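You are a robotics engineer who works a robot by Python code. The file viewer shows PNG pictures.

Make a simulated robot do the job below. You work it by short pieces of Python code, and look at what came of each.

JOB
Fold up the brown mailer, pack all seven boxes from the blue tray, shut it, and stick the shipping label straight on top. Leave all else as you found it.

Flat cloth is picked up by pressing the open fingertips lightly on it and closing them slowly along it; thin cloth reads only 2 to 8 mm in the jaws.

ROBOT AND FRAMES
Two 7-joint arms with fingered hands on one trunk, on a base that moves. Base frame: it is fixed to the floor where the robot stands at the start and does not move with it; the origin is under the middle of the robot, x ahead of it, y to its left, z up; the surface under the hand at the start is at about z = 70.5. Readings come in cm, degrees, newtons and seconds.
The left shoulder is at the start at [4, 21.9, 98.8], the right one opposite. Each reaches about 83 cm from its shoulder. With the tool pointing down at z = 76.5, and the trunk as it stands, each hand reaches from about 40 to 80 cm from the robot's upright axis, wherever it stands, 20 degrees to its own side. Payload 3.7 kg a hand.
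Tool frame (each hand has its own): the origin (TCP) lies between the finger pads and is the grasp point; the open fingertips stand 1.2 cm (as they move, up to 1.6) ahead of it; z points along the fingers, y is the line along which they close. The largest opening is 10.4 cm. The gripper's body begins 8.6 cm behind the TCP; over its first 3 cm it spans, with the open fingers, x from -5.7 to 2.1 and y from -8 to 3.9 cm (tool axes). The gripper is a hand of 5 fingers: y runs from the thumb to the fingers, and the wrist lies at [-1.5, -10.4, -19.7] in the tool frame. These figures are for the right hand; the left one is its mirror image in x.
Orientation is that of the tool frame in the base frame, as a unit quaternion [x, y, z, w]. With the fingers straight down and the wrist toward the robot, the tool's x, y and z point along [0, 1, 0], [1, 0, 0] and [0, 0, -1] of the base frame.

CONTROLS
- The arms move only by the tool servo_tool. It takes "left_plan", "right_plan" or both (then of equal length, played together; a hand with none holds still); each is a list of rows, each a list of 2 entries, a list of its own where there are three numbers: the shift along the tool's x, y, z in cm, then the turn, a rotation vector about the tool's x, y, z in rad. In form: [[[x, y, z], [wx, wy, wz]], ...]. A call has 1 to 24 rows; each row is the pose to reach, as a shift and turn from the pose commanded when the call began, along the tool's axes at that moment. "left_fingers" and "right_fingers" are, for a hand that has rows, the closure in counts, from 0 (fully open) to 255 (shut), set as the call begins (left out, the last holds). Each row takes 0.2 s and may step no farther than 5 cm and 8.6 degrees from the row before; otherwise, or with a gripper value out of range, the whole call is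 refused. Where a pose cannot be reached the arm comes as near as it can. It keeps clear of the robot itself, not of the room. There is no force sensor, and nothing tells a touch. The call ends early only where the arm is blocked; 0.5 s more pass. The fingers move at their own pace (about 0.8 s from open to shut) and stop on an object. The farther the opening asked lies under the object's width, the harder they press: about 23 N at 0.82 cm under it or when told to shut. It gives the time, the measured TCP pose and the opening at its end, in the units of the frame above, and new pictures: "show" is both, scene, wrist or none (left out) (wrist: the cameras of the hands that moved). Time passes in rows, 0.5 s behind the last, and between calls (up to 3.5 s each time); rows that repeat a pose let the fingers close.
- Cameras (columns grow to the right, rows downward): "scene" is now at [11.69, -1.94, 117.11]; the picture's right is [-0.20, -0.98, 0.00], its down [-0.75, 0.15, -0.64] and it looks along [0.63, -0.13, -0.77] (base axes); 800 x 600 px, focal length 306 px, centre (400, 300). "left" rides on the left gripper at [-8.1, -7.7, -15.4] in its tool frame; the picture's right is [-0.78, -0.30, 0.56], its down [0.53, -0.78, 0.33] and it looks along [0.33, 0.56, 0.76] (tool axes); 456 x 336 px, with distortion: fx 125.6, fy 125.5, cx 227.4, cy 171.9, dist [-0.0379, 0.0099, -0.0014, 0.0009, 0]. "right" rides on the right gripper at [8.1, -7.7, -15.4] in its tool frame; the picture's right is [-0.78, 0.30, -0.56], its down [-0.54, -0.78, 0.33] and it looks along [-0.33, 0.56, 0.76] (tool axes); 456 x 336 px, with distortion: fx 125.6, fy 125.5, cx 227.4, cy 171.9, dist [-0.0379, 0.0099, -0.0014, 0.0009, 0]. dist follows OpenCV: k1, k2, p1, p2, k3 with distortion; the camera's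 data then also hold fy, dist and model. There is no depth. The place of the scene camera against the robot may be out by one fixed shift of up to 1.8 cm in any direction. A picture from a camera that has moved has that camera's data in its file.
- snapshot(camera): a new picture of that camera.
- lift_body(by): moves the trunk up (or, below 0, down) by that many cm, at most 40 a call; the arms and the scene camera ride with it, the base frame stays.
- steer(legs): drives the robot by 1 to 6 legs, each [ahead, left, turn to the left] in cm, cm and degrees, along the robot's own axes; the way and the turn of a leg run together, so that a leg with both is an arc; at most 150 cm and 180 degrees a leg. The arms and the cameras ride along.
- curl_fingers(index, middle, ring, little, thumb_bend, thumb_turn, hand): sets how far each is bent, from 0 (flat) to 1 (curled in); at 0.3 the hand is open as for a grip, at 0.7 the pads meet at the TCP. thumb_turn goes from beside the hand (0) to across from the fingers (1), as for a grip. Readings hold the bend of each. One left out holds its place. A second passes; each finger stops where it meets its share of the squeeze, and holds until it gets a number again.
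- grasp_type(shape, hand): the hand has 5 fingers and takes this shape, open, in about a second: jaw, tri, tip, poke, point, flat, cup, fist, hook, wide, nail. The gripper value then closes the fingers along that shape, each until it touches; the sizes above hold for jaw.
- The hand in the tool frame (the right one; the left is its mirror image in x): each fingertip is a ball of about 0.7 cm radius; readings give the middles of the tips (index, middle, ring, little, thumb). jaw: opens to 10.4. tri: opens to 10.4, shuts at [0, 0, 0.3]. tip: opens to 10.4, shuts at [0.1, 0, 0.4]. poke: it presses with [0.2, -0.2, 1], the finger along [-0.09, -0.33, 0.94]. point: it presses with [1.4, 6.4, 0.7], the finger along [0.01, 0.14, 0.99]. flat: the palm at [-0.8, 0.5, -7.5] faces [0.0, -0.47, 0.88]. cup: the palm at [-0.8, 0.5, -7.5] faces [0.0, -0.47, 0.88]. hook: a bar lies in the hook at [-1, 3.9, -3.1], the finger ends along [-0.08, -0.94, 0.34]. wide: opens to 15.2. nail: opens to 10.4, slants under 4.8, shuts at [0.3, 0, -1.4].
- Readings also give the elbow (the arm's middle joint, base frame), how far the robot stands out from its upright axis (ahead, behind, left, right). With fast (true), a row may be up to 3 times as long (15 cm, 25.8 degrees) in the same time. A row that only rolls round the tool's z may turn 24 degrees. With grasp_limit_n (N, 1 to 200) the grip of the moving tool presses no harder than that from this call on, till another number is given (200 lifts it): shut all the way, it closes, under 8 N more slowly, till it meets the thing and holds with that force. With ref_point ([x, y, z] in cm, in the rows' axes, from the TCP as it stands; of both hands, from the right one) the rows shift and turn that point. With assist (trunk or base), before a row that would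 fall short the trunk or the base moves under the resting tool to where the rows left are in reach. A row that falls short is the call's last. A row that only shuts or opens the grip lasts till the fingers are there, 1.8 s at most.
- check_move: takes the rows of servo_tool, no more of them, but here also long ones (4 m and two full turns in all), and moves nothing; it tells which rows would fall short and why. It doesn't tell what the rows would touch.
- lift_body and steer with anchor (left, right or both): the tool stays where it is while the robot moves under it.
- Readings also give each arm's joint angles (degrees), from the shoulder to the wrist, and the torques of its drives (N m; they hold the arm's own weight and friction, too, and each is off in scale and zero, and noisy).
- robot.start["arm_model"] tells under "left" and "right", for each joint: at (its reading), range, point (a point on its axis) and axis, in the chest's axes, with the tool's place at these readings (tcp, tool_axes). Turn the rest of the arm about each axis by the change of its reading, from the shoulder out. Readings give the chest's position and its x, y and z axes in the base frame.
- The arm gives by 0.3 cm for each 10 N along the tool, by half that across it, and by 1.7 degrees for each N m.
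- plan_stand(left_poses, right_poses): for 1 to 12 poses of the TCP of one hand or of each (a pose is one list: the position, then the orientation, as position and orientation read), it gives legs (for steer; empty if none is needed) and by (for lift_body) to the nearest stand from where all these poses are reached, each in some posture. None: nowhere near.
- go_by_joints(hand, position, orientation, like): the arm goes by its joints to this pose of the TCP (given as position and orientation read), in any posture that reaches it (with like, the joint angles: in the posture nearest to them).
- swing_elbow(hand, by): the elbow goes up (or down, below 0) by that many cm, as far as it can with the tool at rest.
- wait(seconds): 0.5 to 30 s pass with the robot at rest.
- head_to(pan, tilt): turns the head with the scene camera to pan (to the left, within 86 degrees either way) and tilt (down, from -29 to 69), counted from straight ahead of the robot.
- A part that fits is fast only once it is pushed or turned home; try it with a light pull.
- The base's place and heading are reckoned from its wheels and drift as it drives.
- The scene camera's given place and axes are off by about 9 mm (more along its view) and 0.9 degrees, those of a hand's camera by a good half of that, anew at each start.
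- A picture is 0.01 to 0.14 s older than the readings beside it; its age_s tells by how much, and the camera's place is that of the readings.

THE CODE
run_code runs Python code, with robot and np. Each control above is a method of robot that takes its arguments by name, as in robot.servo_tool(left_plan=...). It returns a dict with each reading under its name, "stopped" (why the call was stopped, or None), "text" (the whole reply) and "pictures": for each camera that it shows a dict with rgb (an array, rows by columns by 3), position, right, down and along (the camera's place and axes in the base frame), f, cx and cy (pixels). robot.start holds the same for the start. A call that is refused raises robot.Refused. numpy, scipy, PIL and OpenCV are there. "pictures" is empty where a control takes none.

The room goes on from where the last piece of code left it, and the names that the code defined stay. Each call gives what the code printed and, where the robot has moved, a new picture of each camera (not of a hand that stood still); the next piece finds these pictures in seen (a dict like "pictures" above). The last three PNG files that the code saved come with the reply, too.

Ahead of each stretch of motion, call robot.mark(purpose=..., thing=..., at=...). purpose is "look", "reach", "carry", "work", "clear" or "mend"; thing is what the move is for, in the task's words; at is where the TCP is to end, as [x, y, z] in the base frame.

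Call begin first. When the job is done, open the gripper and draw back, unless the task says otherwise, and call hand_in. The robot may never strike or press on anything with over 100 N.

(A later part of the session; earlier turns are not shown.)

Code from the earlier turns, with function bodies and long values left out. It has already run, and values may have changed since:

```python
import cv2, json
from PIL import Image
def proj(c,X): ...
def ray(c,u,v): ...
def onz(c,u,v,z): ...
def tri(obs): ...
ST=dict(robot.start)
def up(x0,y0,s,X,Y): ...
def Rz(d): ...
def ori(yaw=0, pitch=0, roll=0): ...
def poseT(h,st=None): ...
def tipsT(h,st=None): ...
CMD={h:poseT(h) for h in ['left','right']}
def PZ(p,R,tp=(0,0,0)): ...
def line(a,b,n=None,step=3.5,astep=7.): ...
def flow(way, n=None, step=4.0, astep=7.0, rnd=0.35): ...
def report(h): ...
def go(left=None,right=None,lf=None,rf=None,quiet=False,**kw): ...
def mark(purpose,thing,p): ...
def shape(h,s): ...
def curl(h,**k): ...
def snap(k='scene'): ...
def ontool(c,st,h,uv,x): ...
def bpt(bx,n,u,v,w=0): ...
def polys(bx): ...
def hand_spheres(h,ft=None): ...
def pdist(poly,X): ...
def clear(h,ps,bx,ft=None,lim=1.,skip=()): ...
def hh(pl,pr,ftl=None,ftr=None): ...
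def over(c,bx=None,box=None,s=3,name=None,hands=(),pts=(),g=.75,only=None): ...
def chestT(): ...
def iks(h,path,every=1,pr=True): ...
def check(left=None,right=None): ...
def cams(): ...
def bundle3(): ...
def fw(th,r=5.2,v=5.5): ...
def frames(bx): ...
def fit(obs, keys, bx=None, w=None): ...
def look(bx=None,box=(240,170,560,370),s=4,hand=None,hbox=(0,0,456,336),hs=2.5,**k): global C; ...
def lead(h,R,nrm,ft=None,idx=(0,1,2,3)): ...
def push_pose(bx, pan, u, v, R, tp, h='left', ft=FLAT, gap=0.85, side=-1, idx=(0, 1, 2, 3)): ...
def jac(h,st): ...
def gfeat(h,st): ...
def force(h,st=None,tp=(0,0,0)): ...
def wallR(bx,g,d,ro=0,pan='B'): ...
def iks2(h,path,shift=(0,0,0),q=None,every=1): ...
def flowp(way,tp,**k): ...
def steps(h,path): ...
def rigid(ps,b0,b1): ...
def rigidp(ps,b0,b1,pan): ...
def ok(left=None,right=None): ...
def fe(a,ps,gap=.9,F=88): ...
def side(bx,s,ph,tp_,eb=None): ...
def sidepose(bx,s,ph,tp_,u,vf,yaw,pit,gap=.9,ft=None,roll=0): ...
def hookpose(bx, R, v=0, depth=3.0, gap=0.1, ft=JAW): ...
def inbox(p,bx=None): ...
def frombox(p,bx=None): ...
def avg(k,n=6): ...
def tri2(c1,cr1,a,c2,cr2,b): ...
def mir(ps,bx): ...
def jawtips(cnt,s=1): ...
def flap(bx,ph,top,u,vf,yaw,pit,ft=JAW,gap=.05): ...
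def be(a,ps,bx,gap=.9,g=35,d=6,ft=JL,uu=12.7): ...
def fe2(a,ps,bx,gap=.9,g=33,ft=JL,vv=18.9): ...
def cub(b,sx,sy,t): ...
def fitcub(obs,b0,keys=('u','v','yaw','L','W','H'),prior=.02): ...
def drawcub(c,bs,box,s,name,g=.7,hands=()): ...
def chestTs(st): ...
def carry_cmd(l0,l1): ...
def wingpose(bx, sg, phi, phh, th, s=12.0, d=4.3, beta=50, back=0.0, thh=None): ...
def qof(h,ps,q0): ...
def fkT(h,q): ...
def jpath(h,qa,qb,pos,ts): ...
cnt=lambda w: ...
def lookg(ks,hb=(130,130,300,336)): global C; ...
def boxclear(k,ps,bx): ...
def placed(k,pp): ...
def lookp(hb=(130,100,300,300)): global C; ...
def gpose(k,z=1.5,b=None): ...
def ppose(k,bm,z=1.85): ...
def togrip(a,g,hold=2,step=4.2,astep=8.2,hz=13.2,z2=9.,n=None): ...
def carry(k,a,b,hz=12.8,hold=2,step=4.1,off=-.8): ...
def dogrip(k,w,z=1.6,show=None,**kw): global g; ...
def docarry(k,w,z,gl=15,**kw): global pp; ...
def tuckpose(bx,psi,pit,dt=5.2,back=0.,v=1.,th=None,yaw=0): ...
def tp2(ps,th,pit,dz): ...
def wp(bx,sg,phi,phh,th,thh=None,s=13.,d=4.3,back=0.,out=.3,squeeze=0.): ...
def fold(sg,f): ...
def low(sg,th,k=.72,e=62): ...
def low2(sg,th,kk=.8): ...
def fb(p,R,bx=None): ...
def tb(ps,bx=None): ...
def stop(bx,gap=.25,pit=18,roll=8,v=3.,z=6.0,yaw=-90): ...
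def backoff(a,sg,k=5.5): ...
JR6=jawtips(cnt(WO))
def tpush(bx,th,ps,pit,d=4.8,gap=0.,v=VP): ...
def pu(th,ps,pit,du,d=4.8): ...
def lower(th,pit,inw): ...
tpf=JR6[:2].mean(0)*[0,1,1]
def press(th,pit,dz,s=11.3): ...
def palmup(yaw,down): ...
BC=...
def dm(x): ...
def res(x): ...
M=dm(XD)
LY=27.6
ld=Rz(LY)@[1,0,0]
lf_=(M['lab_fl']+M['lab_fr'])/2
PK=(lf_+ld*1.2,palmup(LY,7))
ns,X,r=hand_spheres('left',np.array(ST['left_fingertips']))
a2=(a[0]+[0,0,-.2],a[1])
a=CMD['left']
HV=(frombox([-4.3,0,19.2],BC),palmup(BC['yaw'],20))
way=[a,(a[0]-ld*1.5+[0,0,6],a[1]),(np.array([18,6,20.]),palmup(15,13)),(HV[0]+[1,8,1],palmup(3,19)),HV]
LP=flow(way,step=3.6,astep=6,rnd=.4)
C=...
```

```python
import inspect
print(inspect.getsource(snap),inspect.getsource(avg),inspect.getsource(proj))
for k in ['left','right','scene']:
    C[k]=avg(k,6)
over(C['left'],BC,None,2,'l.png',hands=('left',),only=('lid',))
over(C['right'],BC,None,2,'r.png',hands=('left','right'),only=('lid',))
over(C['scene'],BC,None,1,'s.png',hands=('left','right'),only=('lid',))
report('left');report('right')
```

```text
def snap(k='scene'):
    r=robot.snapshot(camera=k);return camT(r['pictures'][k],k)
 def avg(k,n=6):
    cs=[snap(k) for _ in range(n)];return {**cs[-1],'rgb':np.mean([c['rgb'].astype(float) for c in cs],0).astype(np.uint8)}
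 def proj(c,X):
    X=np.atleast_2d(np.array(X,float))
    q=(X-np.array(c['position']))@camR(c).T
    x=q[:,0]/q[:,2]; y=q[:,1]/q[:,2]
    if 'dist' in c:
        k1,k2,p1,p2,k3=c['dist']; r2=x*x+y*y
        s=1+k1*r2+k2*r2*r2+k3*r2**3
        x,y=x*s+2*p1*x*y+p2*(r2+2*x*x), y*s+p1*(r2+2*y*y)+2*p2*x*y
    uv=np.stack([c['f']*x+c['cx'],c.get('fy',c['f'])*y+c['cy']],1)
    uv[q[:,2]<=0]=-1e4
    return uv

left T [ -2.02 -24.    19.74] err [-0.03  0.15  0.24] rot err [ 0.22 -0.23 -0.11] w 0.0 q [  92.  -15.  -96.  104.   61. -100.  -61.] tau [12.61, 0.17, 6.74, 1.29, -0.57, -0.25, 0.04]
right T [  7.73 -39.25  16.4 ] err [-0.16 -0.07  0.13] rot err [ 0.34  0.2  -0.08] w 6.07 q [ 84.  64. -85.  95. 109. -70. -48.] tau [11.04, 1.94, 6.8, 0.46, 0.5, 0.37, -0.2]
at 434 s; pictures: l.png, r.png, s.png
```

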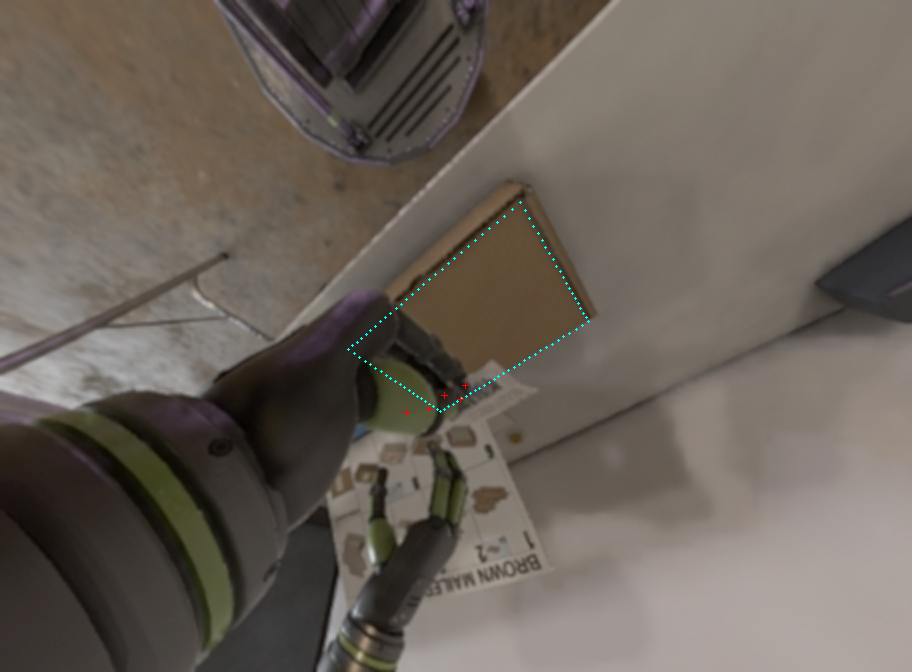

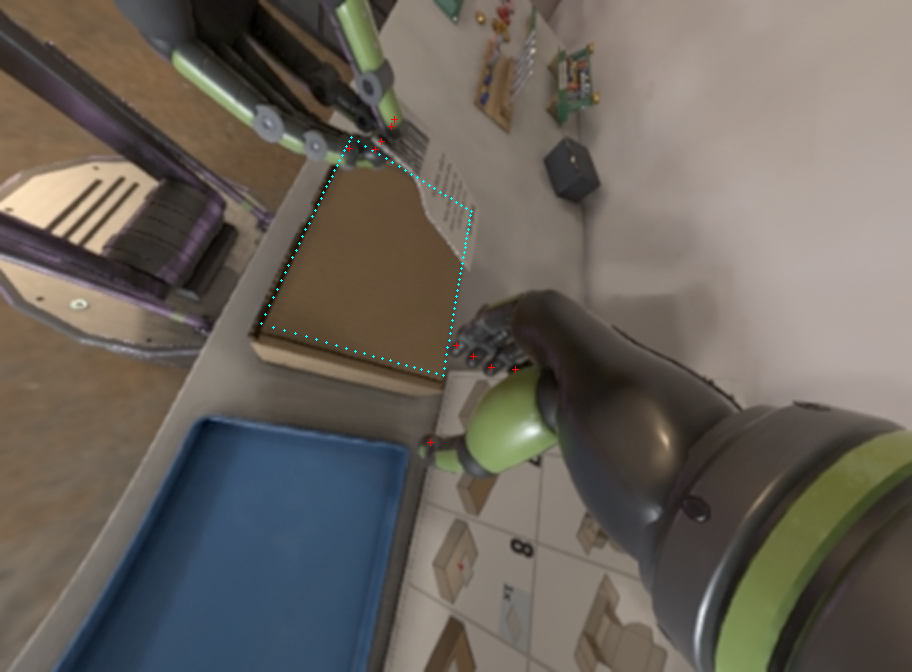

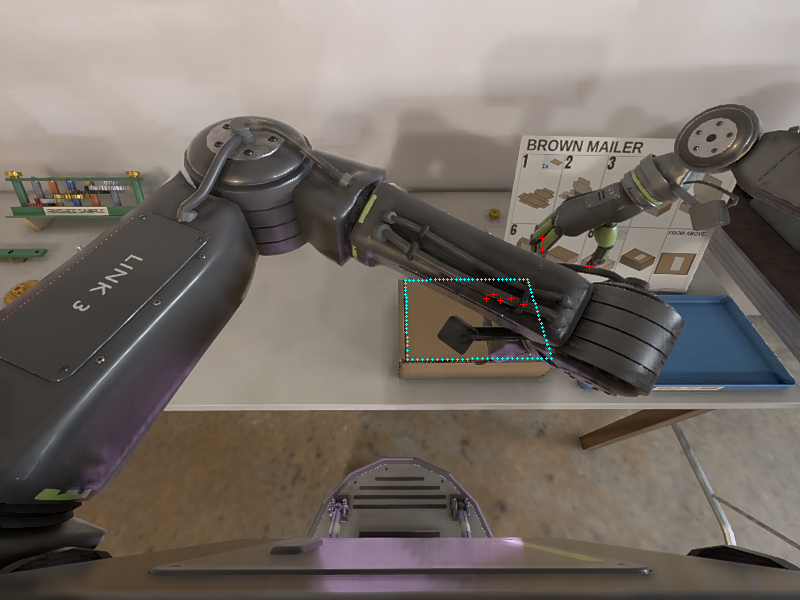

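```python
for k in ['left','right']:
    C[k]=avg(k,12)
def crop(c,box,s,name,g=.75,lo=None,hi=None):
    x0,y0,x1,y1=box
    a=c['rgb'][y0:y1,x0:x1].astype(float)
    if lo is not None: a=np.clip((a-lo)/(hi-lo),0,1)*255
    o=cv2.resize(a.astype(np.uint8),None,fx=s,fy=s,interpolation=cv2.INTER_CUBIC)
    Image.fromarray(o).save(name);return o
crop(C['left'],(200,165,280,225),14,'l.png',lo=30,hi=170)
crop(C['right'],(165,30,255,145),9,'r.png',lo=20,hi=170)
print(C['left']['position'],C['right']['position'])
```

```text
[-13.98 -15.97  32.22] [ -0.76 -42.44  31.97]
at 434 s; pictures: l.png, r.png
```

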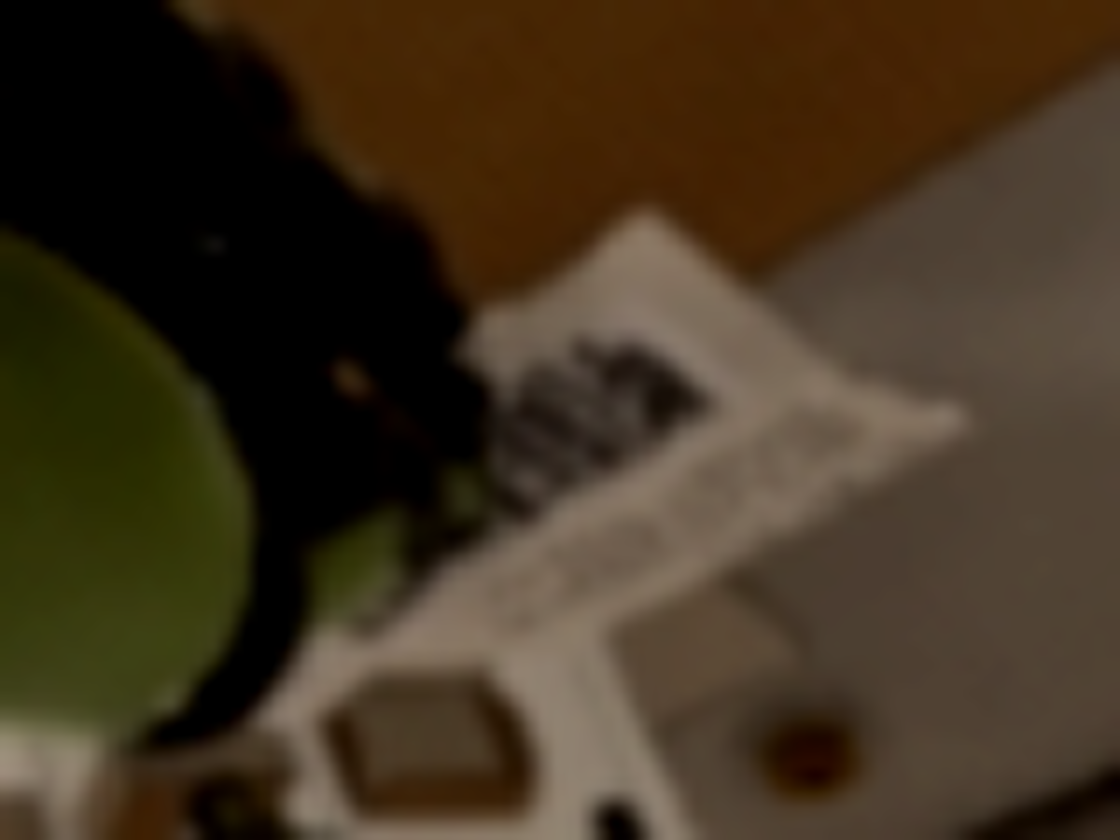

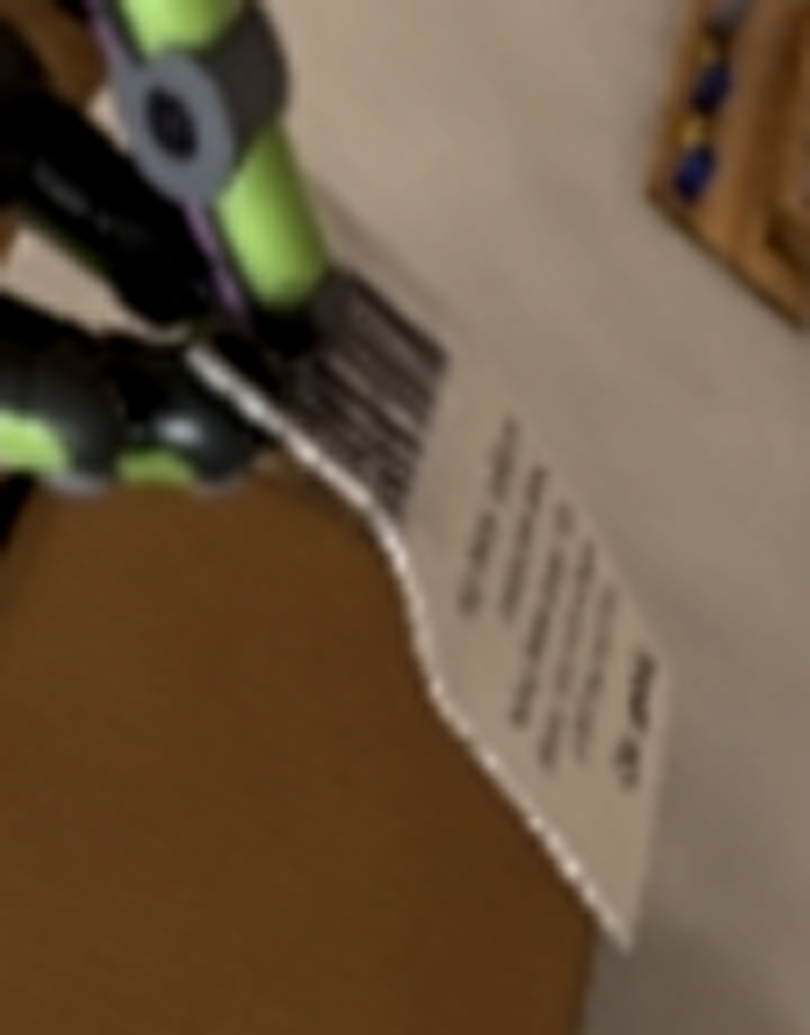

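```python
L=lambda X,Y:(C['left'],*up(200,165,14,X,Y)); Rr=lambda X,Y:(C['right'],*up(165,30,9,X,Y))
for n,a,b in [('far-left',(968,412),(672,660)),('bar far-left',(714,405),(447,355)),('bar near-left',(625,335),(340,265)),('SHIP start',(860,460),(650,660))]:
    X,e=tri([L(*a),Rr(*b)]);print(n,inbox(X,BC),e)
pL,RL=poseT('left');print('tcp',inbox(pL,BC),inbox(tipsT('left'),BC))
# right edge assuming plane v = const
for vv in (-3.5,-3.95,-4.4):
  print(vv)
  for q in [(190,348),(375,505),(400,555),(432,690),(628,950)]:
    c,x,y=Rr(*q);d=ray(c,x,y);p=np.array(c['position']);t=(frombox([0,vv,0],BC)[1]-p[1])/d[1];print('  ',q,inbox(p+t*d,BC))
for vv in (3.5,3.95,4.4):
  print(vv)
  for q in [(648,208),(840,378),(968,412)]:
    c,x,y=L(*q);d=ray(c,x,y);p=np.array(c['position']);t=(frombox([0,vv,0],BC)[1]-p[1])/d[1];print('  ',q,inbox(p+t*d,BC))
```

```text
far-left [ 5.58  3.68 15.28] [0.10687212110310972, 0.10687212110311343]
bar far-left [-1.38  2.5  18.72] [0.016494967222370975, 0.016494967222374767]
bar near-left [-3.36  2.5  18.94] [0.037404851903755344, 0.037404851903757544]
SHIP start [ 4.58  2.21 15.99] [0.20781504017136404, 0.20781504017136815]
tcp [-4.33  0.15 19.44] [[-4.03  0.75 18.99]
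 [-4.24 -1.12 18.96]
 [-4.33 -2.64 19.46]
 [-5.52 -4.04 19.67]
 [-3.96  0.07 19.91]]
-3.5
   (190, 348) [-4.59 -3.49 20.63]
   (375, 505) [-1.89 -3.49 20.17]
   (400, 555) [-1.31 -3.5  19.7 ]
   (432, 690) [ 0.06 -3.5  17.86]
   (628, 950) [ 6.13 -3.52 14.53]
-3.95
   (190, 348) [-4.54 -3.94 20.97]
   (375, 505) [-1.92 -3.94 20.52]
   (400, 555) [-1.36 -3.95 20.07]
   (432, 690) [-0.04 -3.95 18.28]
   (628, 950) [ 5.85 -3.97 15.05]
-4.4
   (190, 348) [-4.5  -4.39 21.3 ]
   (375, 505) [-1.96 -4.39 20.87]
   (400, 555) [-1.42 -4.4  20.43]
   (432, 690) [-0.14 -4.4  18.7 ]
   (628, 950) [ 5.57 -4.42 15.58]
3.5
   (648, 208) [-4.13  3.51 18.34]
   (840, 378) [ 0.31  3.5  17.84]
   (968, 412) [ 6.29  3.48 14.6 ]
3.95
   (648, 208) [-5.3   3.97 19.65]
   (840, 378) [-1.29  3.95 19.2 ]
   (968, 412) [ 4.11  3.94 16.28]
4.4
   (648, 208) [-6.47  4.42 20.96]
   (840, 378) [-2.89  4.41 20.56]
   (968, 412) [ 1.93  4.39 17.95]
at 434 s; pictures: none, as the robot has not moved
```

```python
for dn in (20,28,35,42):
    R=palmup(0,dn)
    for c in (255,205):
        ns,X,r=hand_spheres('left',jawtips(c,-1));Y=X@R.T
        m=Y[:,0]>-6.5
        z=(Y[:,2]-r);i=np.where(m,z,99).argmin();j=z.argmin()
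        print(dn,c,'lowest',ns[i],Y[i].round(1),round(z[i],2),'| all',ns[j],Y[j].round(1),round(z[j],2))
for dn,pz in((20,12.),(30,11.2),(38,10.8)):
  PLx=fb([-3.8,0.3,pz],palmup(0,dn),BC)
  print('left',dn);iks('left',line(CMD['left'],PLx,3),every=5);print(ok(left=line(CMD['left'],PLx,3)))
  for yw in (60,75,90,105):
    for rl in (0,-6,-12):
        PR=fb(*PZ([3.8,0,8.7],ori(yw,-8,rl),tpf),BC)
        print('  ',yw,rl,hh(PLx,PR,jawtips(255,-1),JR6),(JR6@tb(PR,BC)[1].T+tb(PR,BC)[0])[:,2].round(2))
```

```text
20 255 lowest midP [-4.4 -1.2 -2.7] -3.61 | all midP [-4.4 -1.2 -2.7] -3.61
20 205 lowest midP [-4.9 -1.2 -3.2] -4.06 | all midP [-4.9 -1.2 -3.2] -4.06
28 255 lowest midP [-4.8 -1.2 -2.1] -2.96 | all midP [-4.8 -1.2 -2.1] -2.96
28 205 lowest midP [-5.3 -1.2 -2.4] -3.34 | all midP [-5.3 -1.2 -2.4] -3.34
35 255 lowest midP [-5.  -1.2 -1.5] -2.37 | all midP [-5.  -1.2 -1.5] -2.37
35 205 lowest midP [-5.6 -1.2 -1.8] -2.67 | all midP [-5.6 -1.2 -1.8] -2.67
42 255 lowest midP [-5.1 -1.2 -0.9] -1.75 | all midP [-5.1 -1.2 -0.9] -1.75
42 205 lowest mid [-0.9 -1.1 -1.5] -2.24 | all mid [-0.9 -1.1 -1.5] -2.24
left 20
0 e0.0 m6(j2) [  97.  -17. -104.  103.   65.  -91.  -57.] elbow [-5. -0. 42.]
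2 e0.0 m7(j2) [  86.  -16. -107.  101.   55.  -92.  -58.] elbow [-5.  0. 36.]
True
   60 0 (np.float64(2.3), 'wrist', 'cam') [ 8.71  8.69  9.06 10.66  9.87]
   60 -6 (np.float64(0.3), 'wrist', 'cam') [ 8.64  8.8   9.35 11.09  9.87]
   60 -12 (np.float64(-1.5), 'wrist', 'cam') [ 8.58  8.91  9.62 11.49  9.87]
   75 0 (np.float64(4.8), 'wrist', 'cam') [ 8.71  8.69  9.06 10.66  9.87]
   75 -6 (np.float64(3.1), 'wrist', 'cam') [ 8.64  8.8   9.35 11.09  9.87]
   75 -12 (np.float64(1.5), 'wrist', 'cam') [ 8.58  8.91  9.62 11.49  9.87]
   90 0 (np.float64(4.7), 'th', 'idxP') [ 8.71  8.69  9.06 10.66  9.87]
   90 -6 (np.float64(4.1), 'th', 'idxP') [ 8.64  8.8   9.35 11.09  9.87]
   90 -12 (np.float64(3.5), 'th', 'idxP') [ 8.58  8.91  9.62 11.49  9.87]
   105 0 (np.float64(4.2), 'th', 'idxP') [ 8.71  8.69  9.06 10.66  9.87]
   105 -6 (np.float64(3.8), 'th', 'idxP') [ 8.64  8.8   9.35 11.09  9.87]
   105 -12 (np.float64(3.3), 'th', 'idxP') [ 8.58  8.91  9.62 11.49  9.87]
left 30
0 e0.0 m7(j2) [  97.  -16. -103.  102.   67.  -89.  -59.] elbow [-5.  0. 42.]
2 e0.0 m10(j2) [  87.  -13. -104.   98.   64.  -87.  -64.] elbow [-4.  2. 37.]
True
   60 0 (np.float64(-0.1), 'wrist', 'cam') [ 8.71  8.69  9.06 10.66  9.87]
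   60 -6 (np.float64(-2.0), 'wrist', 'cam') [ 8.64  8.8   9.35 11.09  9.87]
   60 -12 (np.float64(-3.6), 'wrist', 'cam') [ 8.58  8.91  9.62 11.49  9.87]
   75 0 (np.float64(2.8), 'wrist', 'cam') [ 8.71  8.69  9.06 10.66  9.87]
   75 -6 (np.float64(1.2), 'wrist', 'cam') [ 8.64  8.8   9.35 11.09  9.87]
   75 -12 (np.float64(-0.0), 'wrist', 'cam') [ 8.58  8.91  9.62 11.49  9.87]
   90 0 (np.float64(4.6), 'th', 'idx') [ 8.71  8.69  9.06 10.66  9.87]
   90 -6 (np.float64(4.2), 'th', 'idxP') [ 8.64  8.8   9.35 11.09  9.87]
   90 -12 (np.float64(3.7), 'th', 'idxP') [ 8.58  8.91  9.62 11.49  9.87]
   105 0 (np.float64(4.2), 'th', 'idxP') [ 8.71  8.69  9.06 10.66  9.87]
   105 -6 (np.float64(3.8), 'th', 'idxP') [ 8.64  8.8   9.35 11.09  9.87]
   105 -12 (np.float64(3.3), 'th', 'idxP') [ 8.58  8.91  9.62 11.49  9.87]
left 38
0 e0.0 m8(j2) [  97.  -15. -102.  101.   69.  -88.  -61.] elbow [-5.  1. 42.]
2 e0.0 m11(j2) [  87.  -12. -101.   95.   72.  -84.  -70.] elbow [-4.  3. 37.]
True
   60 0 (np.float64(-1.9), 'wrist', 'cam') [ 8.71  8.69  9.06 10.66  9.87]
   60 -6 (np.float64(-3.6), 'wrist', 'cam') [ 8.64  8.8   9.35 11.09  9.87]
   60 -12 (np.float64(-4.5), 'wrist', 'cam') [ 8.58  8.91  9.62 11.49  9.87]
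   75 0 (np.float64(1.2), 'wrist', 'cam') [ 8.71  8.69  9.06 10.66  9.87]
   75 -6 (np.float64(-0.0), 'wrist', 'cam') [ 8.64  8.8   9.35 11.09  9.87]
   75 -12 (np.float64(-0.8), 'wrist', 'cam') [ 8.58  8.91  9.62 11.49  9.87]
   90 0 (np.float64(4.5), 'wrist', 'cam') [ 8.71  8.69  9.06 10.66  9.87]
   90 -6 (np.float64(3.6), 'wrist', 'cam') [ 8.64  8.8   9.35 11.09  9.87]
   90 -12 (np.float64(3.1), 'wrist', 'cam') [ 8.58  8.91  9.62 11.49  9.87]
   105 0 (np.float64(4.2), 'th', 'idx') [ 8.71  8.69  9.06 10.66  9.87]
   105 -6 (np.float64(3.8), 'th', 'idxP') [ 8.64  8.8   9.35 11.09  9.87]
   105 -12 (np.float64(3.4), 'th', 'idxP') [ 8.58  8.91  9.62 11.49  9.87]
at 434 s; pictures: scene
```

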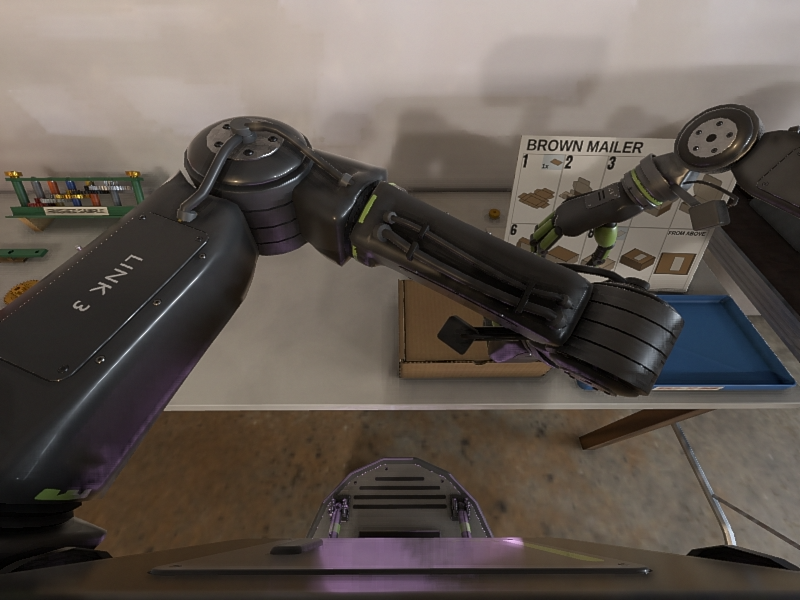

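```python
P1=fb([-3.5,0.1,14.0],palmup(0,26),BC)
path=flow([CMD['left'],P1],step=1.8)
print(steps('left',path),ok(left=path))
mark('carry','shipping label',P1[0])
go(left=path)
for k in ['left','right']: C[k]=avg(k,10)
over(C['left'],BC,(170,90,330,230),6,'l.png',hands=('left',),only=('lid',))
over(C['right'],BC,(110,30,270,210),6,'r.png',hands=('left','right'),only=('lid',))
```

```text
(np.float64(1.75), np.float64(2.0), 4) True
left T [ -1.14 -23.97  14.4 ] err [0.05 0.07 0.1 ] rot err [0.12 0.02 0.23] w 0.0 q [  80.  -13.  -95.  100.   54. -100.  -68.] tau [13.52, -2.25, 7.03, 2.61, -0.35, -0.13, 0.06]
at 435 s; pictures: scene, left, l.png, r.png
```

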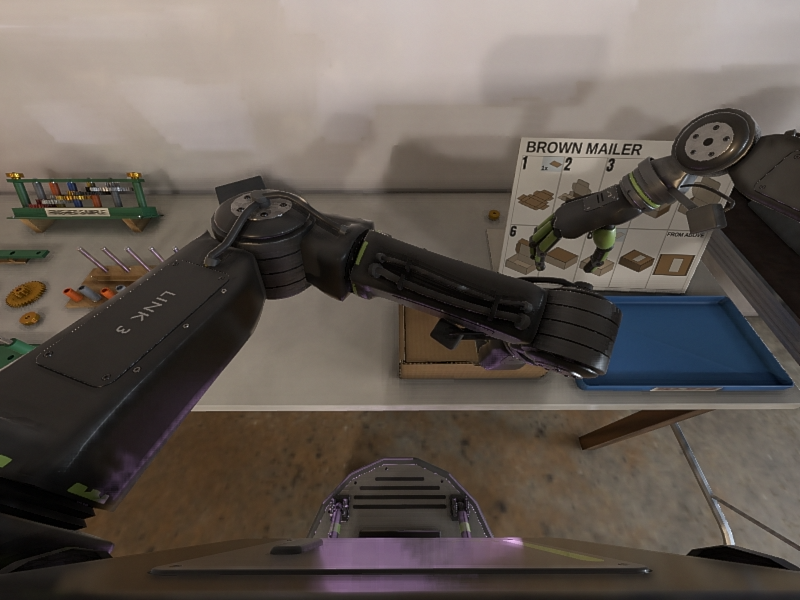

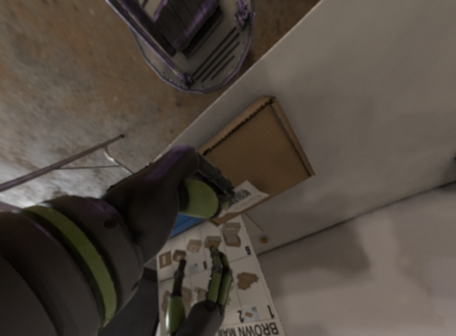

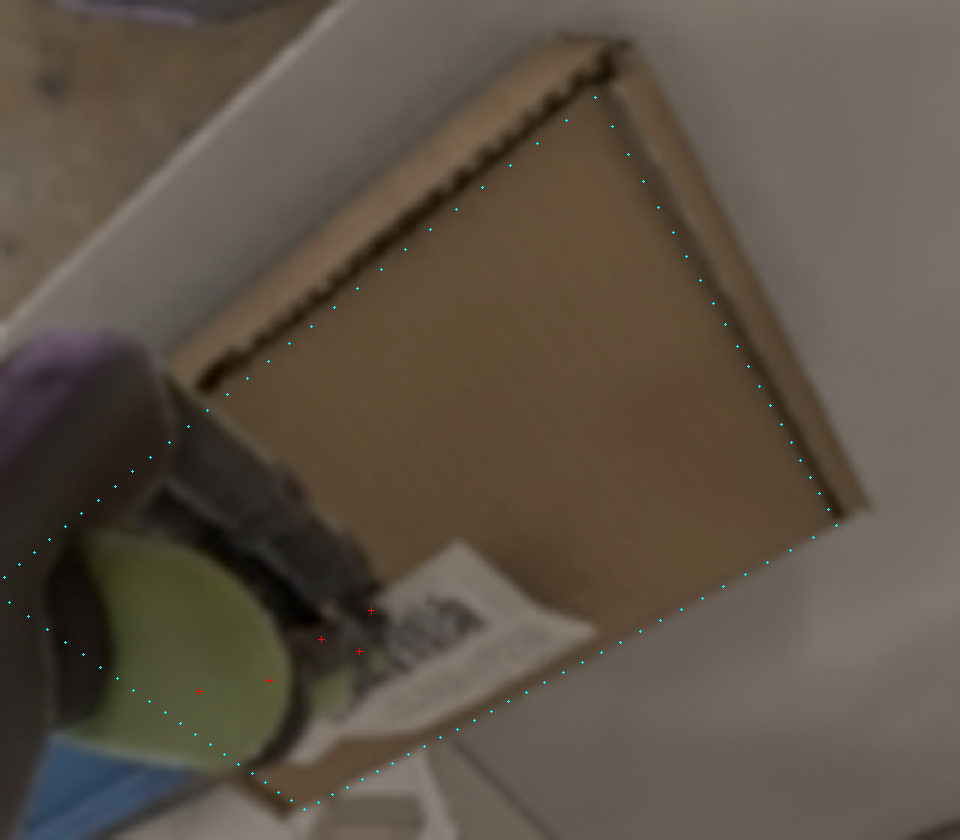

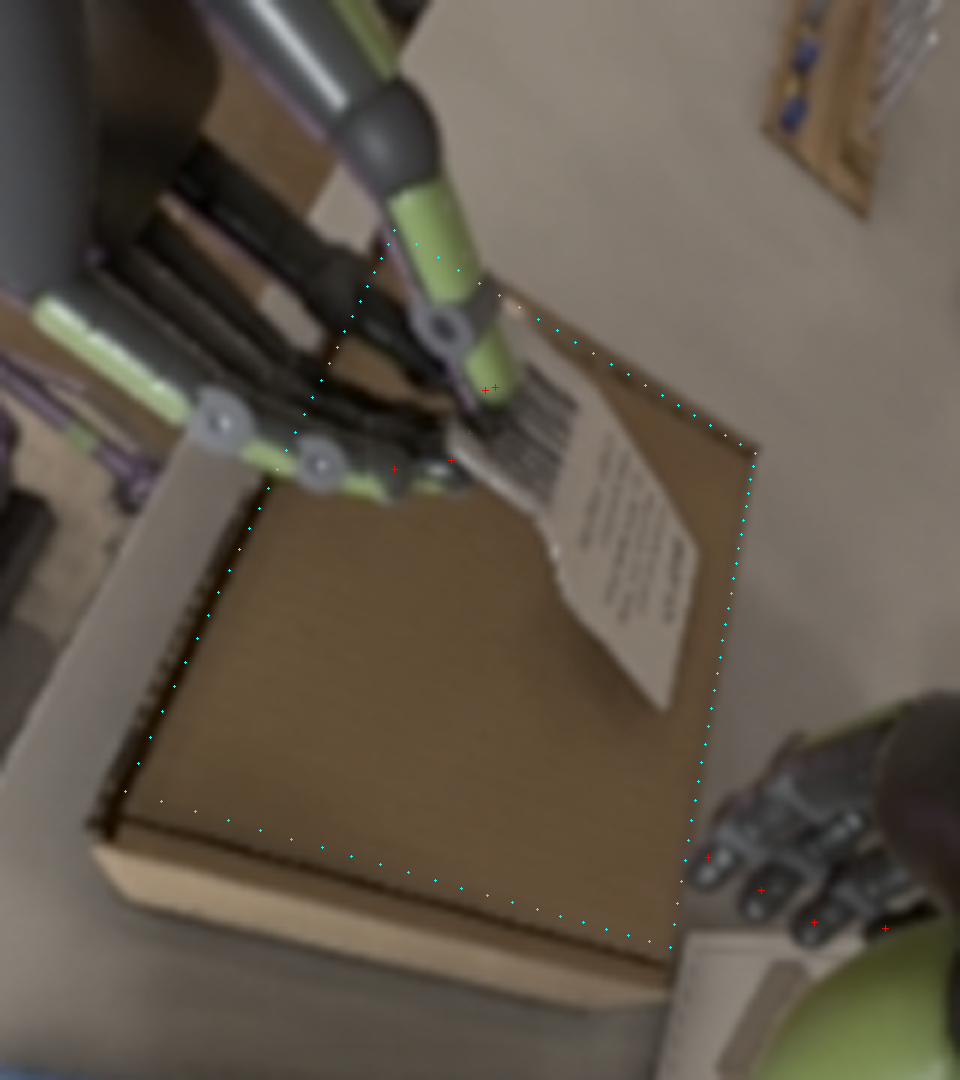

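```python
L=lambda X,Y:(C['left'],*up(170,90,6,X,Y)); Rr=lambda X,Y:(C['right'],*up(110,30,6,X,Y))
for n,a,b in [('far-left',(597,629),(697,550)),('far-right',(282,762),(666,712)),('bar far-left',(488,620),(580,403)),('bar near-left',(462,597),(523,362)),('lid far-left',(838,520),(753,455)),('box far-left',(873,510),(760,445))]:
    X,e=tri([L(*a),Rr(*b)]);print(n,inbox(X,BC),np.round(e,2))
for z in (8.8,9.2,9.6):
    a=inbox(onz(*Rr(697,550),z),BC);b=inbox(onz(*Rr(666,712),z),BC);print(z,a,b,np.linalg.norm(a-b),np.degrees(np.arctan2(b[0]-a[0],a[1]-b[1])))
for q in [(753,455),(668,965),(115,822)]: print(inbox(onz(*Rr(*q),8.25),BC))
crop(C['left'],(205,170,285,230),14,'l.png',lo=30,hi=150)
```

```text
far-left [6.07 3.71 9.07] [0.03 0.03]
far-right [ 3.29 -6.84 12.13] [1.56 1.56]
bar far-left [-0.59  2.65 13.26] [0.05 0.05]
bar near-left [-2.38  2.69 13.68] [0.22 0.22]
lid far-left [ 8.6  12.25  7.58] [0.03 0.03]
box far-left [ 8.99 13.33  7.49] [0.1 0.1]
8.8 [6.32 4.29 8.5 ] [ 6.37 -3.57  8.5 ] 7.8657229476961605 0.3298569955534534
9.2 [6.16 3.9  8.9 ] [ 6.21 -3.83  8.9 ] 7.729765338476722 0.3298569955534697
9.6 [6.   3.51 9.3 ] [ 6.04 -4.08  9.3 ] 7.593807729257283 0.3298569955534531
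[ 8.39 11.74  7.95]
[  8.52 -12.8    7.95]
[ -8.09 -13.09   7.95]
at 435 s; pictures: l.png
```

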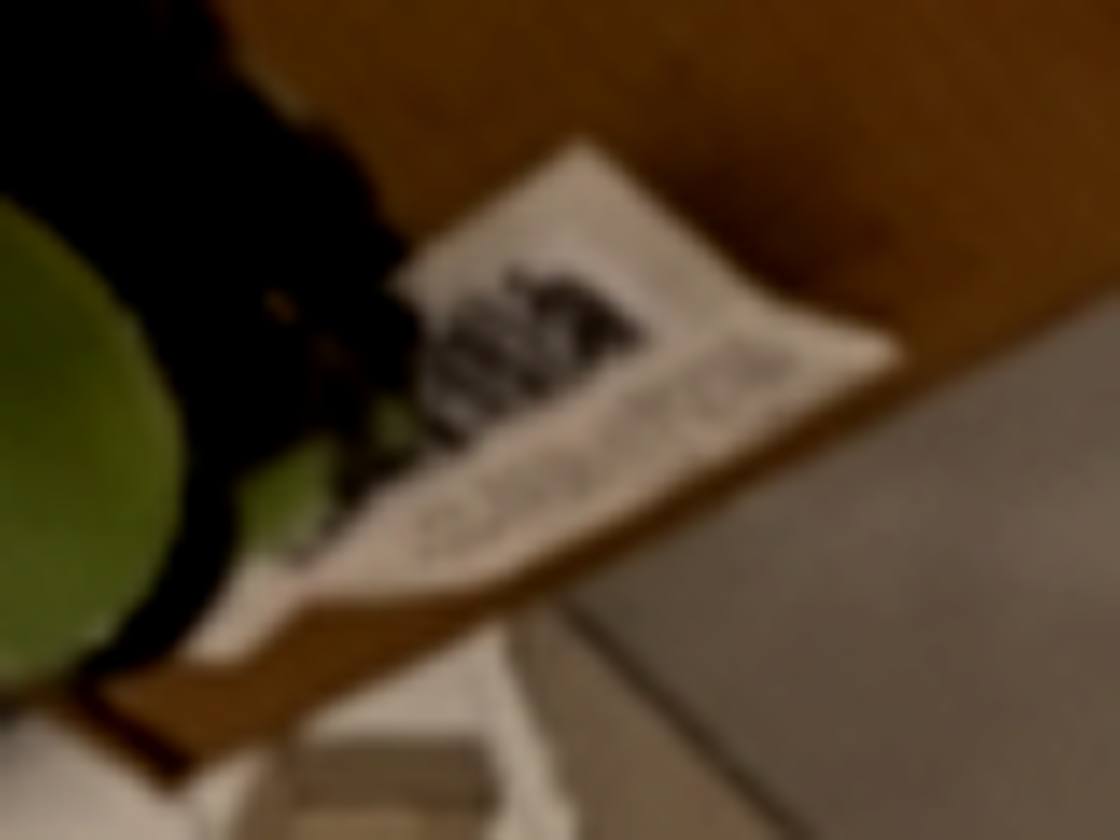

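```python
X,e=tri([(C['left'],*up(205,170,14,490,592)),Rr(666,712)]);print('far-right',inbox(X,BC),e)
P2=fb([-3.55,0.1,11.75],palmup(0,27),BC)
Rp=ori(88,-8,3)
RP=lambda u,v,z,R=Rp:fb(*PZ([u,v,z],R,tpf),BC)
pr=flow([CMD['right'],RP(3.4,-2,13.5),RP(3.3,0,10.6),RP(3.3,0,8.5)],step=2.6)
n=len(pr);pl=line(CMD['left'],P2,4);pl+=[pl[-1]]*(n-len(pl))
print(steps('right',pr),steps('left',pl),[hh(a,b,jawtips(255,-1),JR6) for a,b in zip(pl,pr)])
print(clear('left',P2,BC,jawtips(205,-1)))
iks('right',pr,every=4)
good=ok(left=pl,right=pr);print(good)
```

```text
far-right [ 6.07 -4.07  9.33] [0.041038512344015496, 0.04103851234401592]
(np.float64(2.54), np.float64(3.41), 7) (np.float64(0.56), np.float64(0.25), 7) [(np.float64(10.4), 'rng', 'idx'), (np.float64(8.5), 'rng', 'idx'), (np.float64(6.8), 'th', 'idx'), (np.float64(5.0), 'th', 'idx'), (np.float64(4.1), 'th', 'idx'), (np.float64(4.1), 'th', 'idx'), (np.float64(4.2), 'th', 'idx')]
['F/midP 0.5', 'lid/midP 0.8', 'tuck/midP 0.8']
0 e0.0 m40(j6) [ 72.  61. -70.  96. 103. -75. -46.] elbow [-18. -60.  35.]
4 e0.0 m41(j6) [ 70.  50. -72.  98.  99. -74. -43.] elbow [-14. -56.  32.]
6 e0.0 m44(j6) [ 66.  48. -73.  97.  96. -71. -44.] elbow [-14. -55.  31.]
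True
at 435 s; pictures: scene
```

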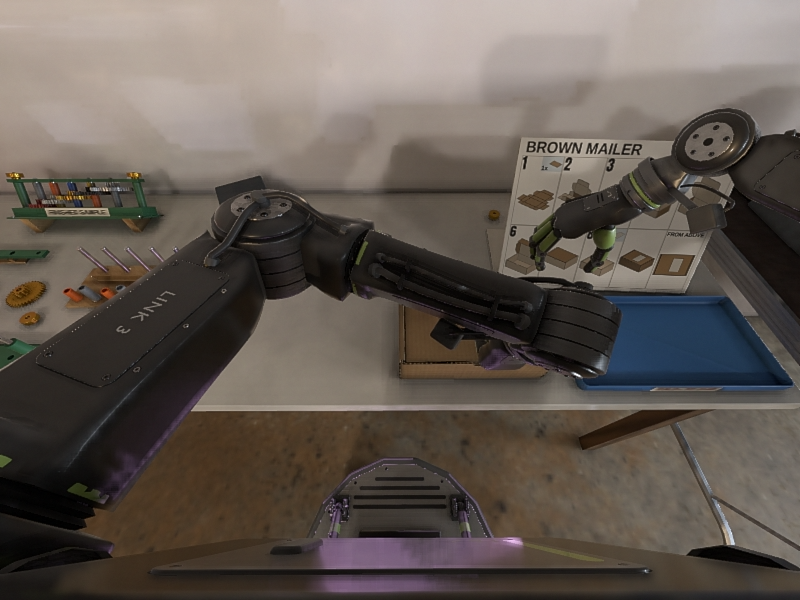

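```python
pr=flow([CMD['right'],RP(3.4,-2,13.5),RP(3.3,0,10.6),RP(3.3,0,8.0)],step=2.4)
n=len(pr);pl=line(CMD['left'],P2,4);pl+=[pl[-1]]*(n-len(pl))
print([round(float(inbox(p[0]+p[1]@tpf,BC)[2]),1) for p in pr])
mark('work','shipping label',pr[-1][0])
go(left=pl,right=pr)
for k in ['left','right']: C[k]=avg(k,8)
over(C['left'],BC,(170,90,330,230),6,'l.png',hands=('left',),only=('lid',))
over(C['right'],BC,(130,60,310,260),5,'r.png',hands=('left','right'),only=('lid',))
print(inbox(tipsT('right'),BC))
```

```text
[14.8, 14.5, 14.1, 13.7, 12.7, 10.9, 9.0, 8.0]
left T [ -1.06 -23.91  12.12] err [0.18 0.13 0.07] rot err [0.2  0.18 0.23] w 0.0 q [  75.  -12.  -95.   98.   51. -100.  -70.] tau [13.35, -3.47, 7.3, 2.87, -0.43, -0.03, -0.07]
right T [  5.22 -27.63   9.54] err [-0.29  0.08  0.36] rot err [0.59 0.23 0.01] w 6.03 q [ 78.  50. -89.  98. 104. -63. -46.] tau [10.37, 2.57, 5.23, 0.17, 0.02, 0.19, -0.26]
[[ 2.26  0.22  8.38]
 [ 4.07 -0.02  8.41]
 [ 5.77  0.08  8.57]
 [ 7.26  0.43  9.72]
 [ 2.72 -7.21  9.39]]
at 437 s; pictures: scene, right, left, l.png, r.png
```

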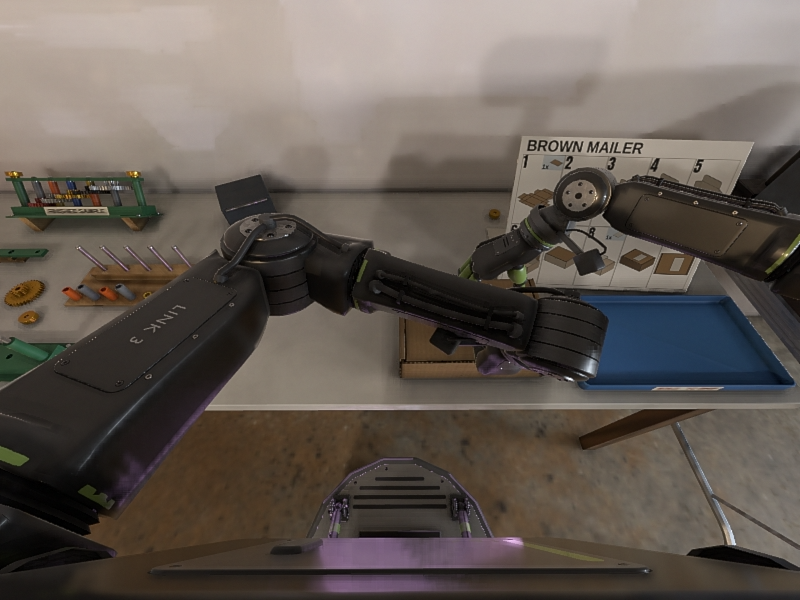

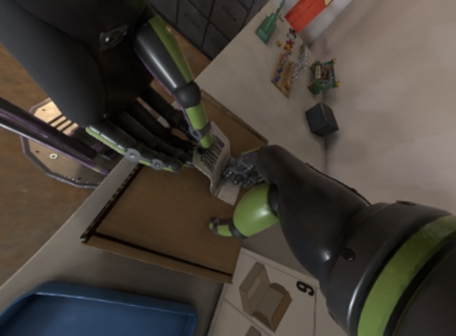

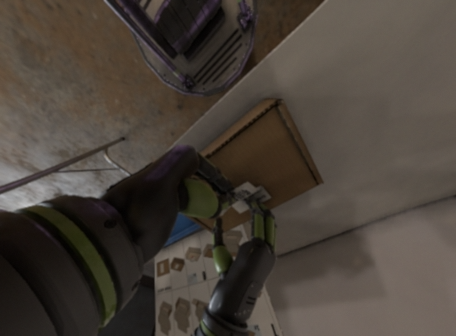

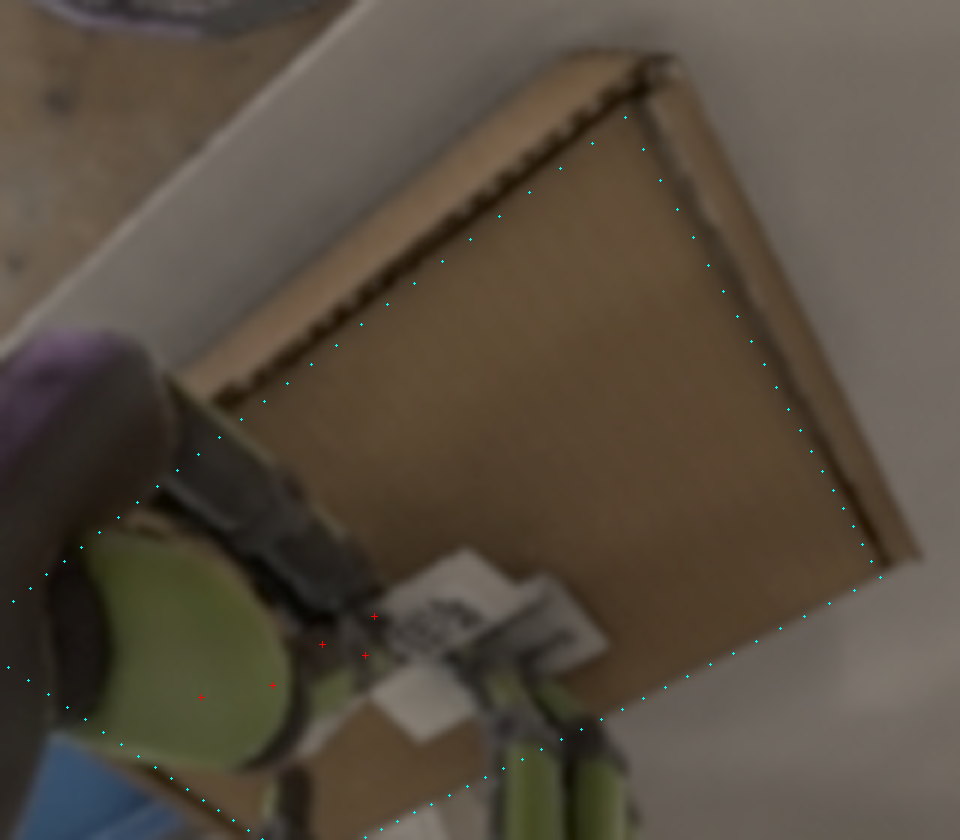

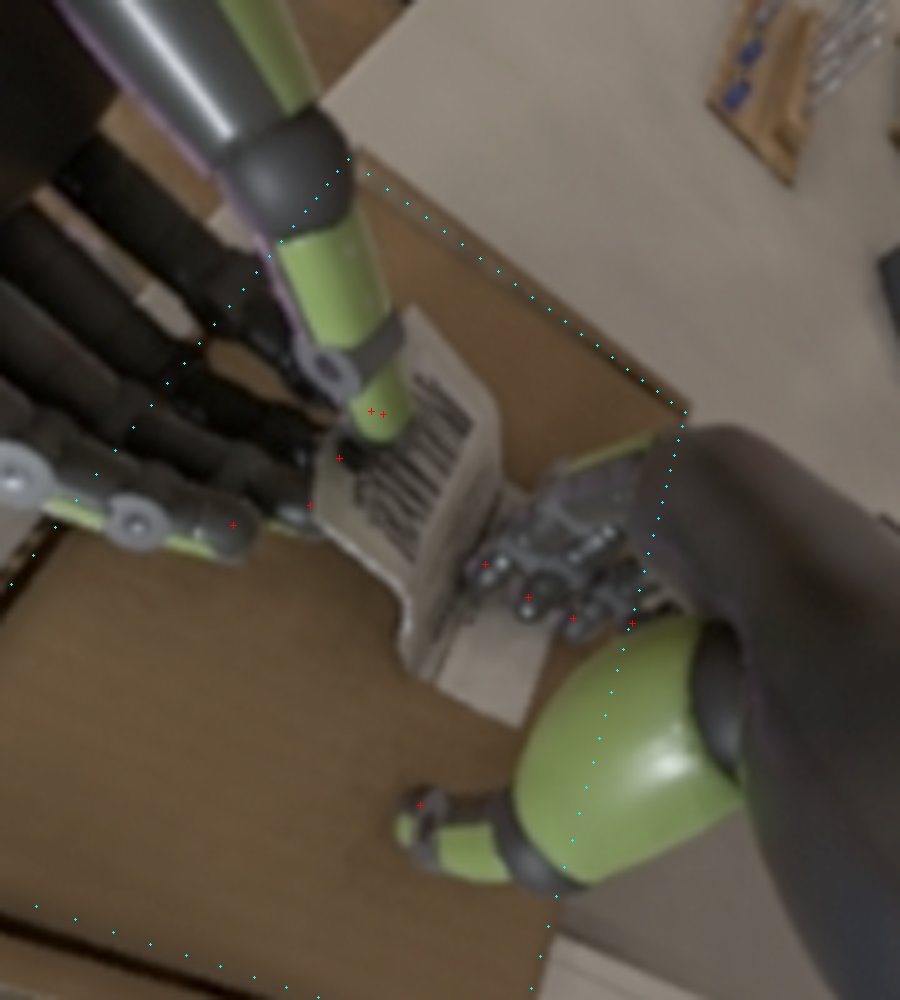

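```python
L=lambda X,Y:(C['left'],*up(170,90,6,X,Y)); Rr=lambda X,Y:(C['right'],*up(130,60,5,X,Y))
for n,a,b in [('far-right',(421,742),(518,727)),('kink right',(372,697),(435,683)),('near-left',(467,548),(412,305)),('lid far-left',(885,565),(688,410))]:
    X,e=tri([L(*a),Rr(*b)]);print(n,inbox(X,BC),np.round(e,2))
for z in (7.9,8.1):
  for n,q in [('FL',L(608,648)),('FR',L(421,742)),('kL',L(548,575)),('kR',L(372,697)),('rFR',Rr(518,727)),('rk',Rr(435,683)),('rk2',Rr(412,672))]:
    print(z,n,inbox(onz(*q,z),BC))
crop(C['left'],(205,170,285,230),14,'l.png',lo=30,hi=150)
crop(C['right'],(180,110,260,215),10,'r.png',lo=20,hi=160)
```

```text
far-right [ 5.66 -3.75  7.49] [0.02 0.02]
kink right [ 2.56 -3.66  7.47] [0.03 0.03]
near-left [-3.72  4.   11.86] [0.06 0.06]
lid far-left [ 8.7  12.51  7.52] [0.14 0.14]
7.9 FL [5.78 3.92 7.6 ]
7.9 FR [ 5.52 -3.68  7.6 ]
7.9 kL [1.75 4.   7.6 ]
7.9 kR [ 2.47 -3.57  7.6 ]
7.9 rFR [ 5.62 -3.77  7.6 ]
7.9 rk [ 2.49 -3.71  7.6 ]
7.9 rk2 [ 1.68 -3.73  7.6 ]
8.1 FL [5.56 3.97 7.8 ]
8.1 FR [ 5.31 -3.55  7.8 ]
8.1 kL [1.58 4.05 7.8 ]
8.1 kR [ 2.3  -3.44  7.8 ]
8.1 rFR [ 5.51 -3.82  7.8 ]
8.1 rk [ 2.41 -3.77  7.8 ]
8.1 rk2 [ 1.62 -3.79  7.8 ]
at 437 s; pictures: l.png, r.png
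```

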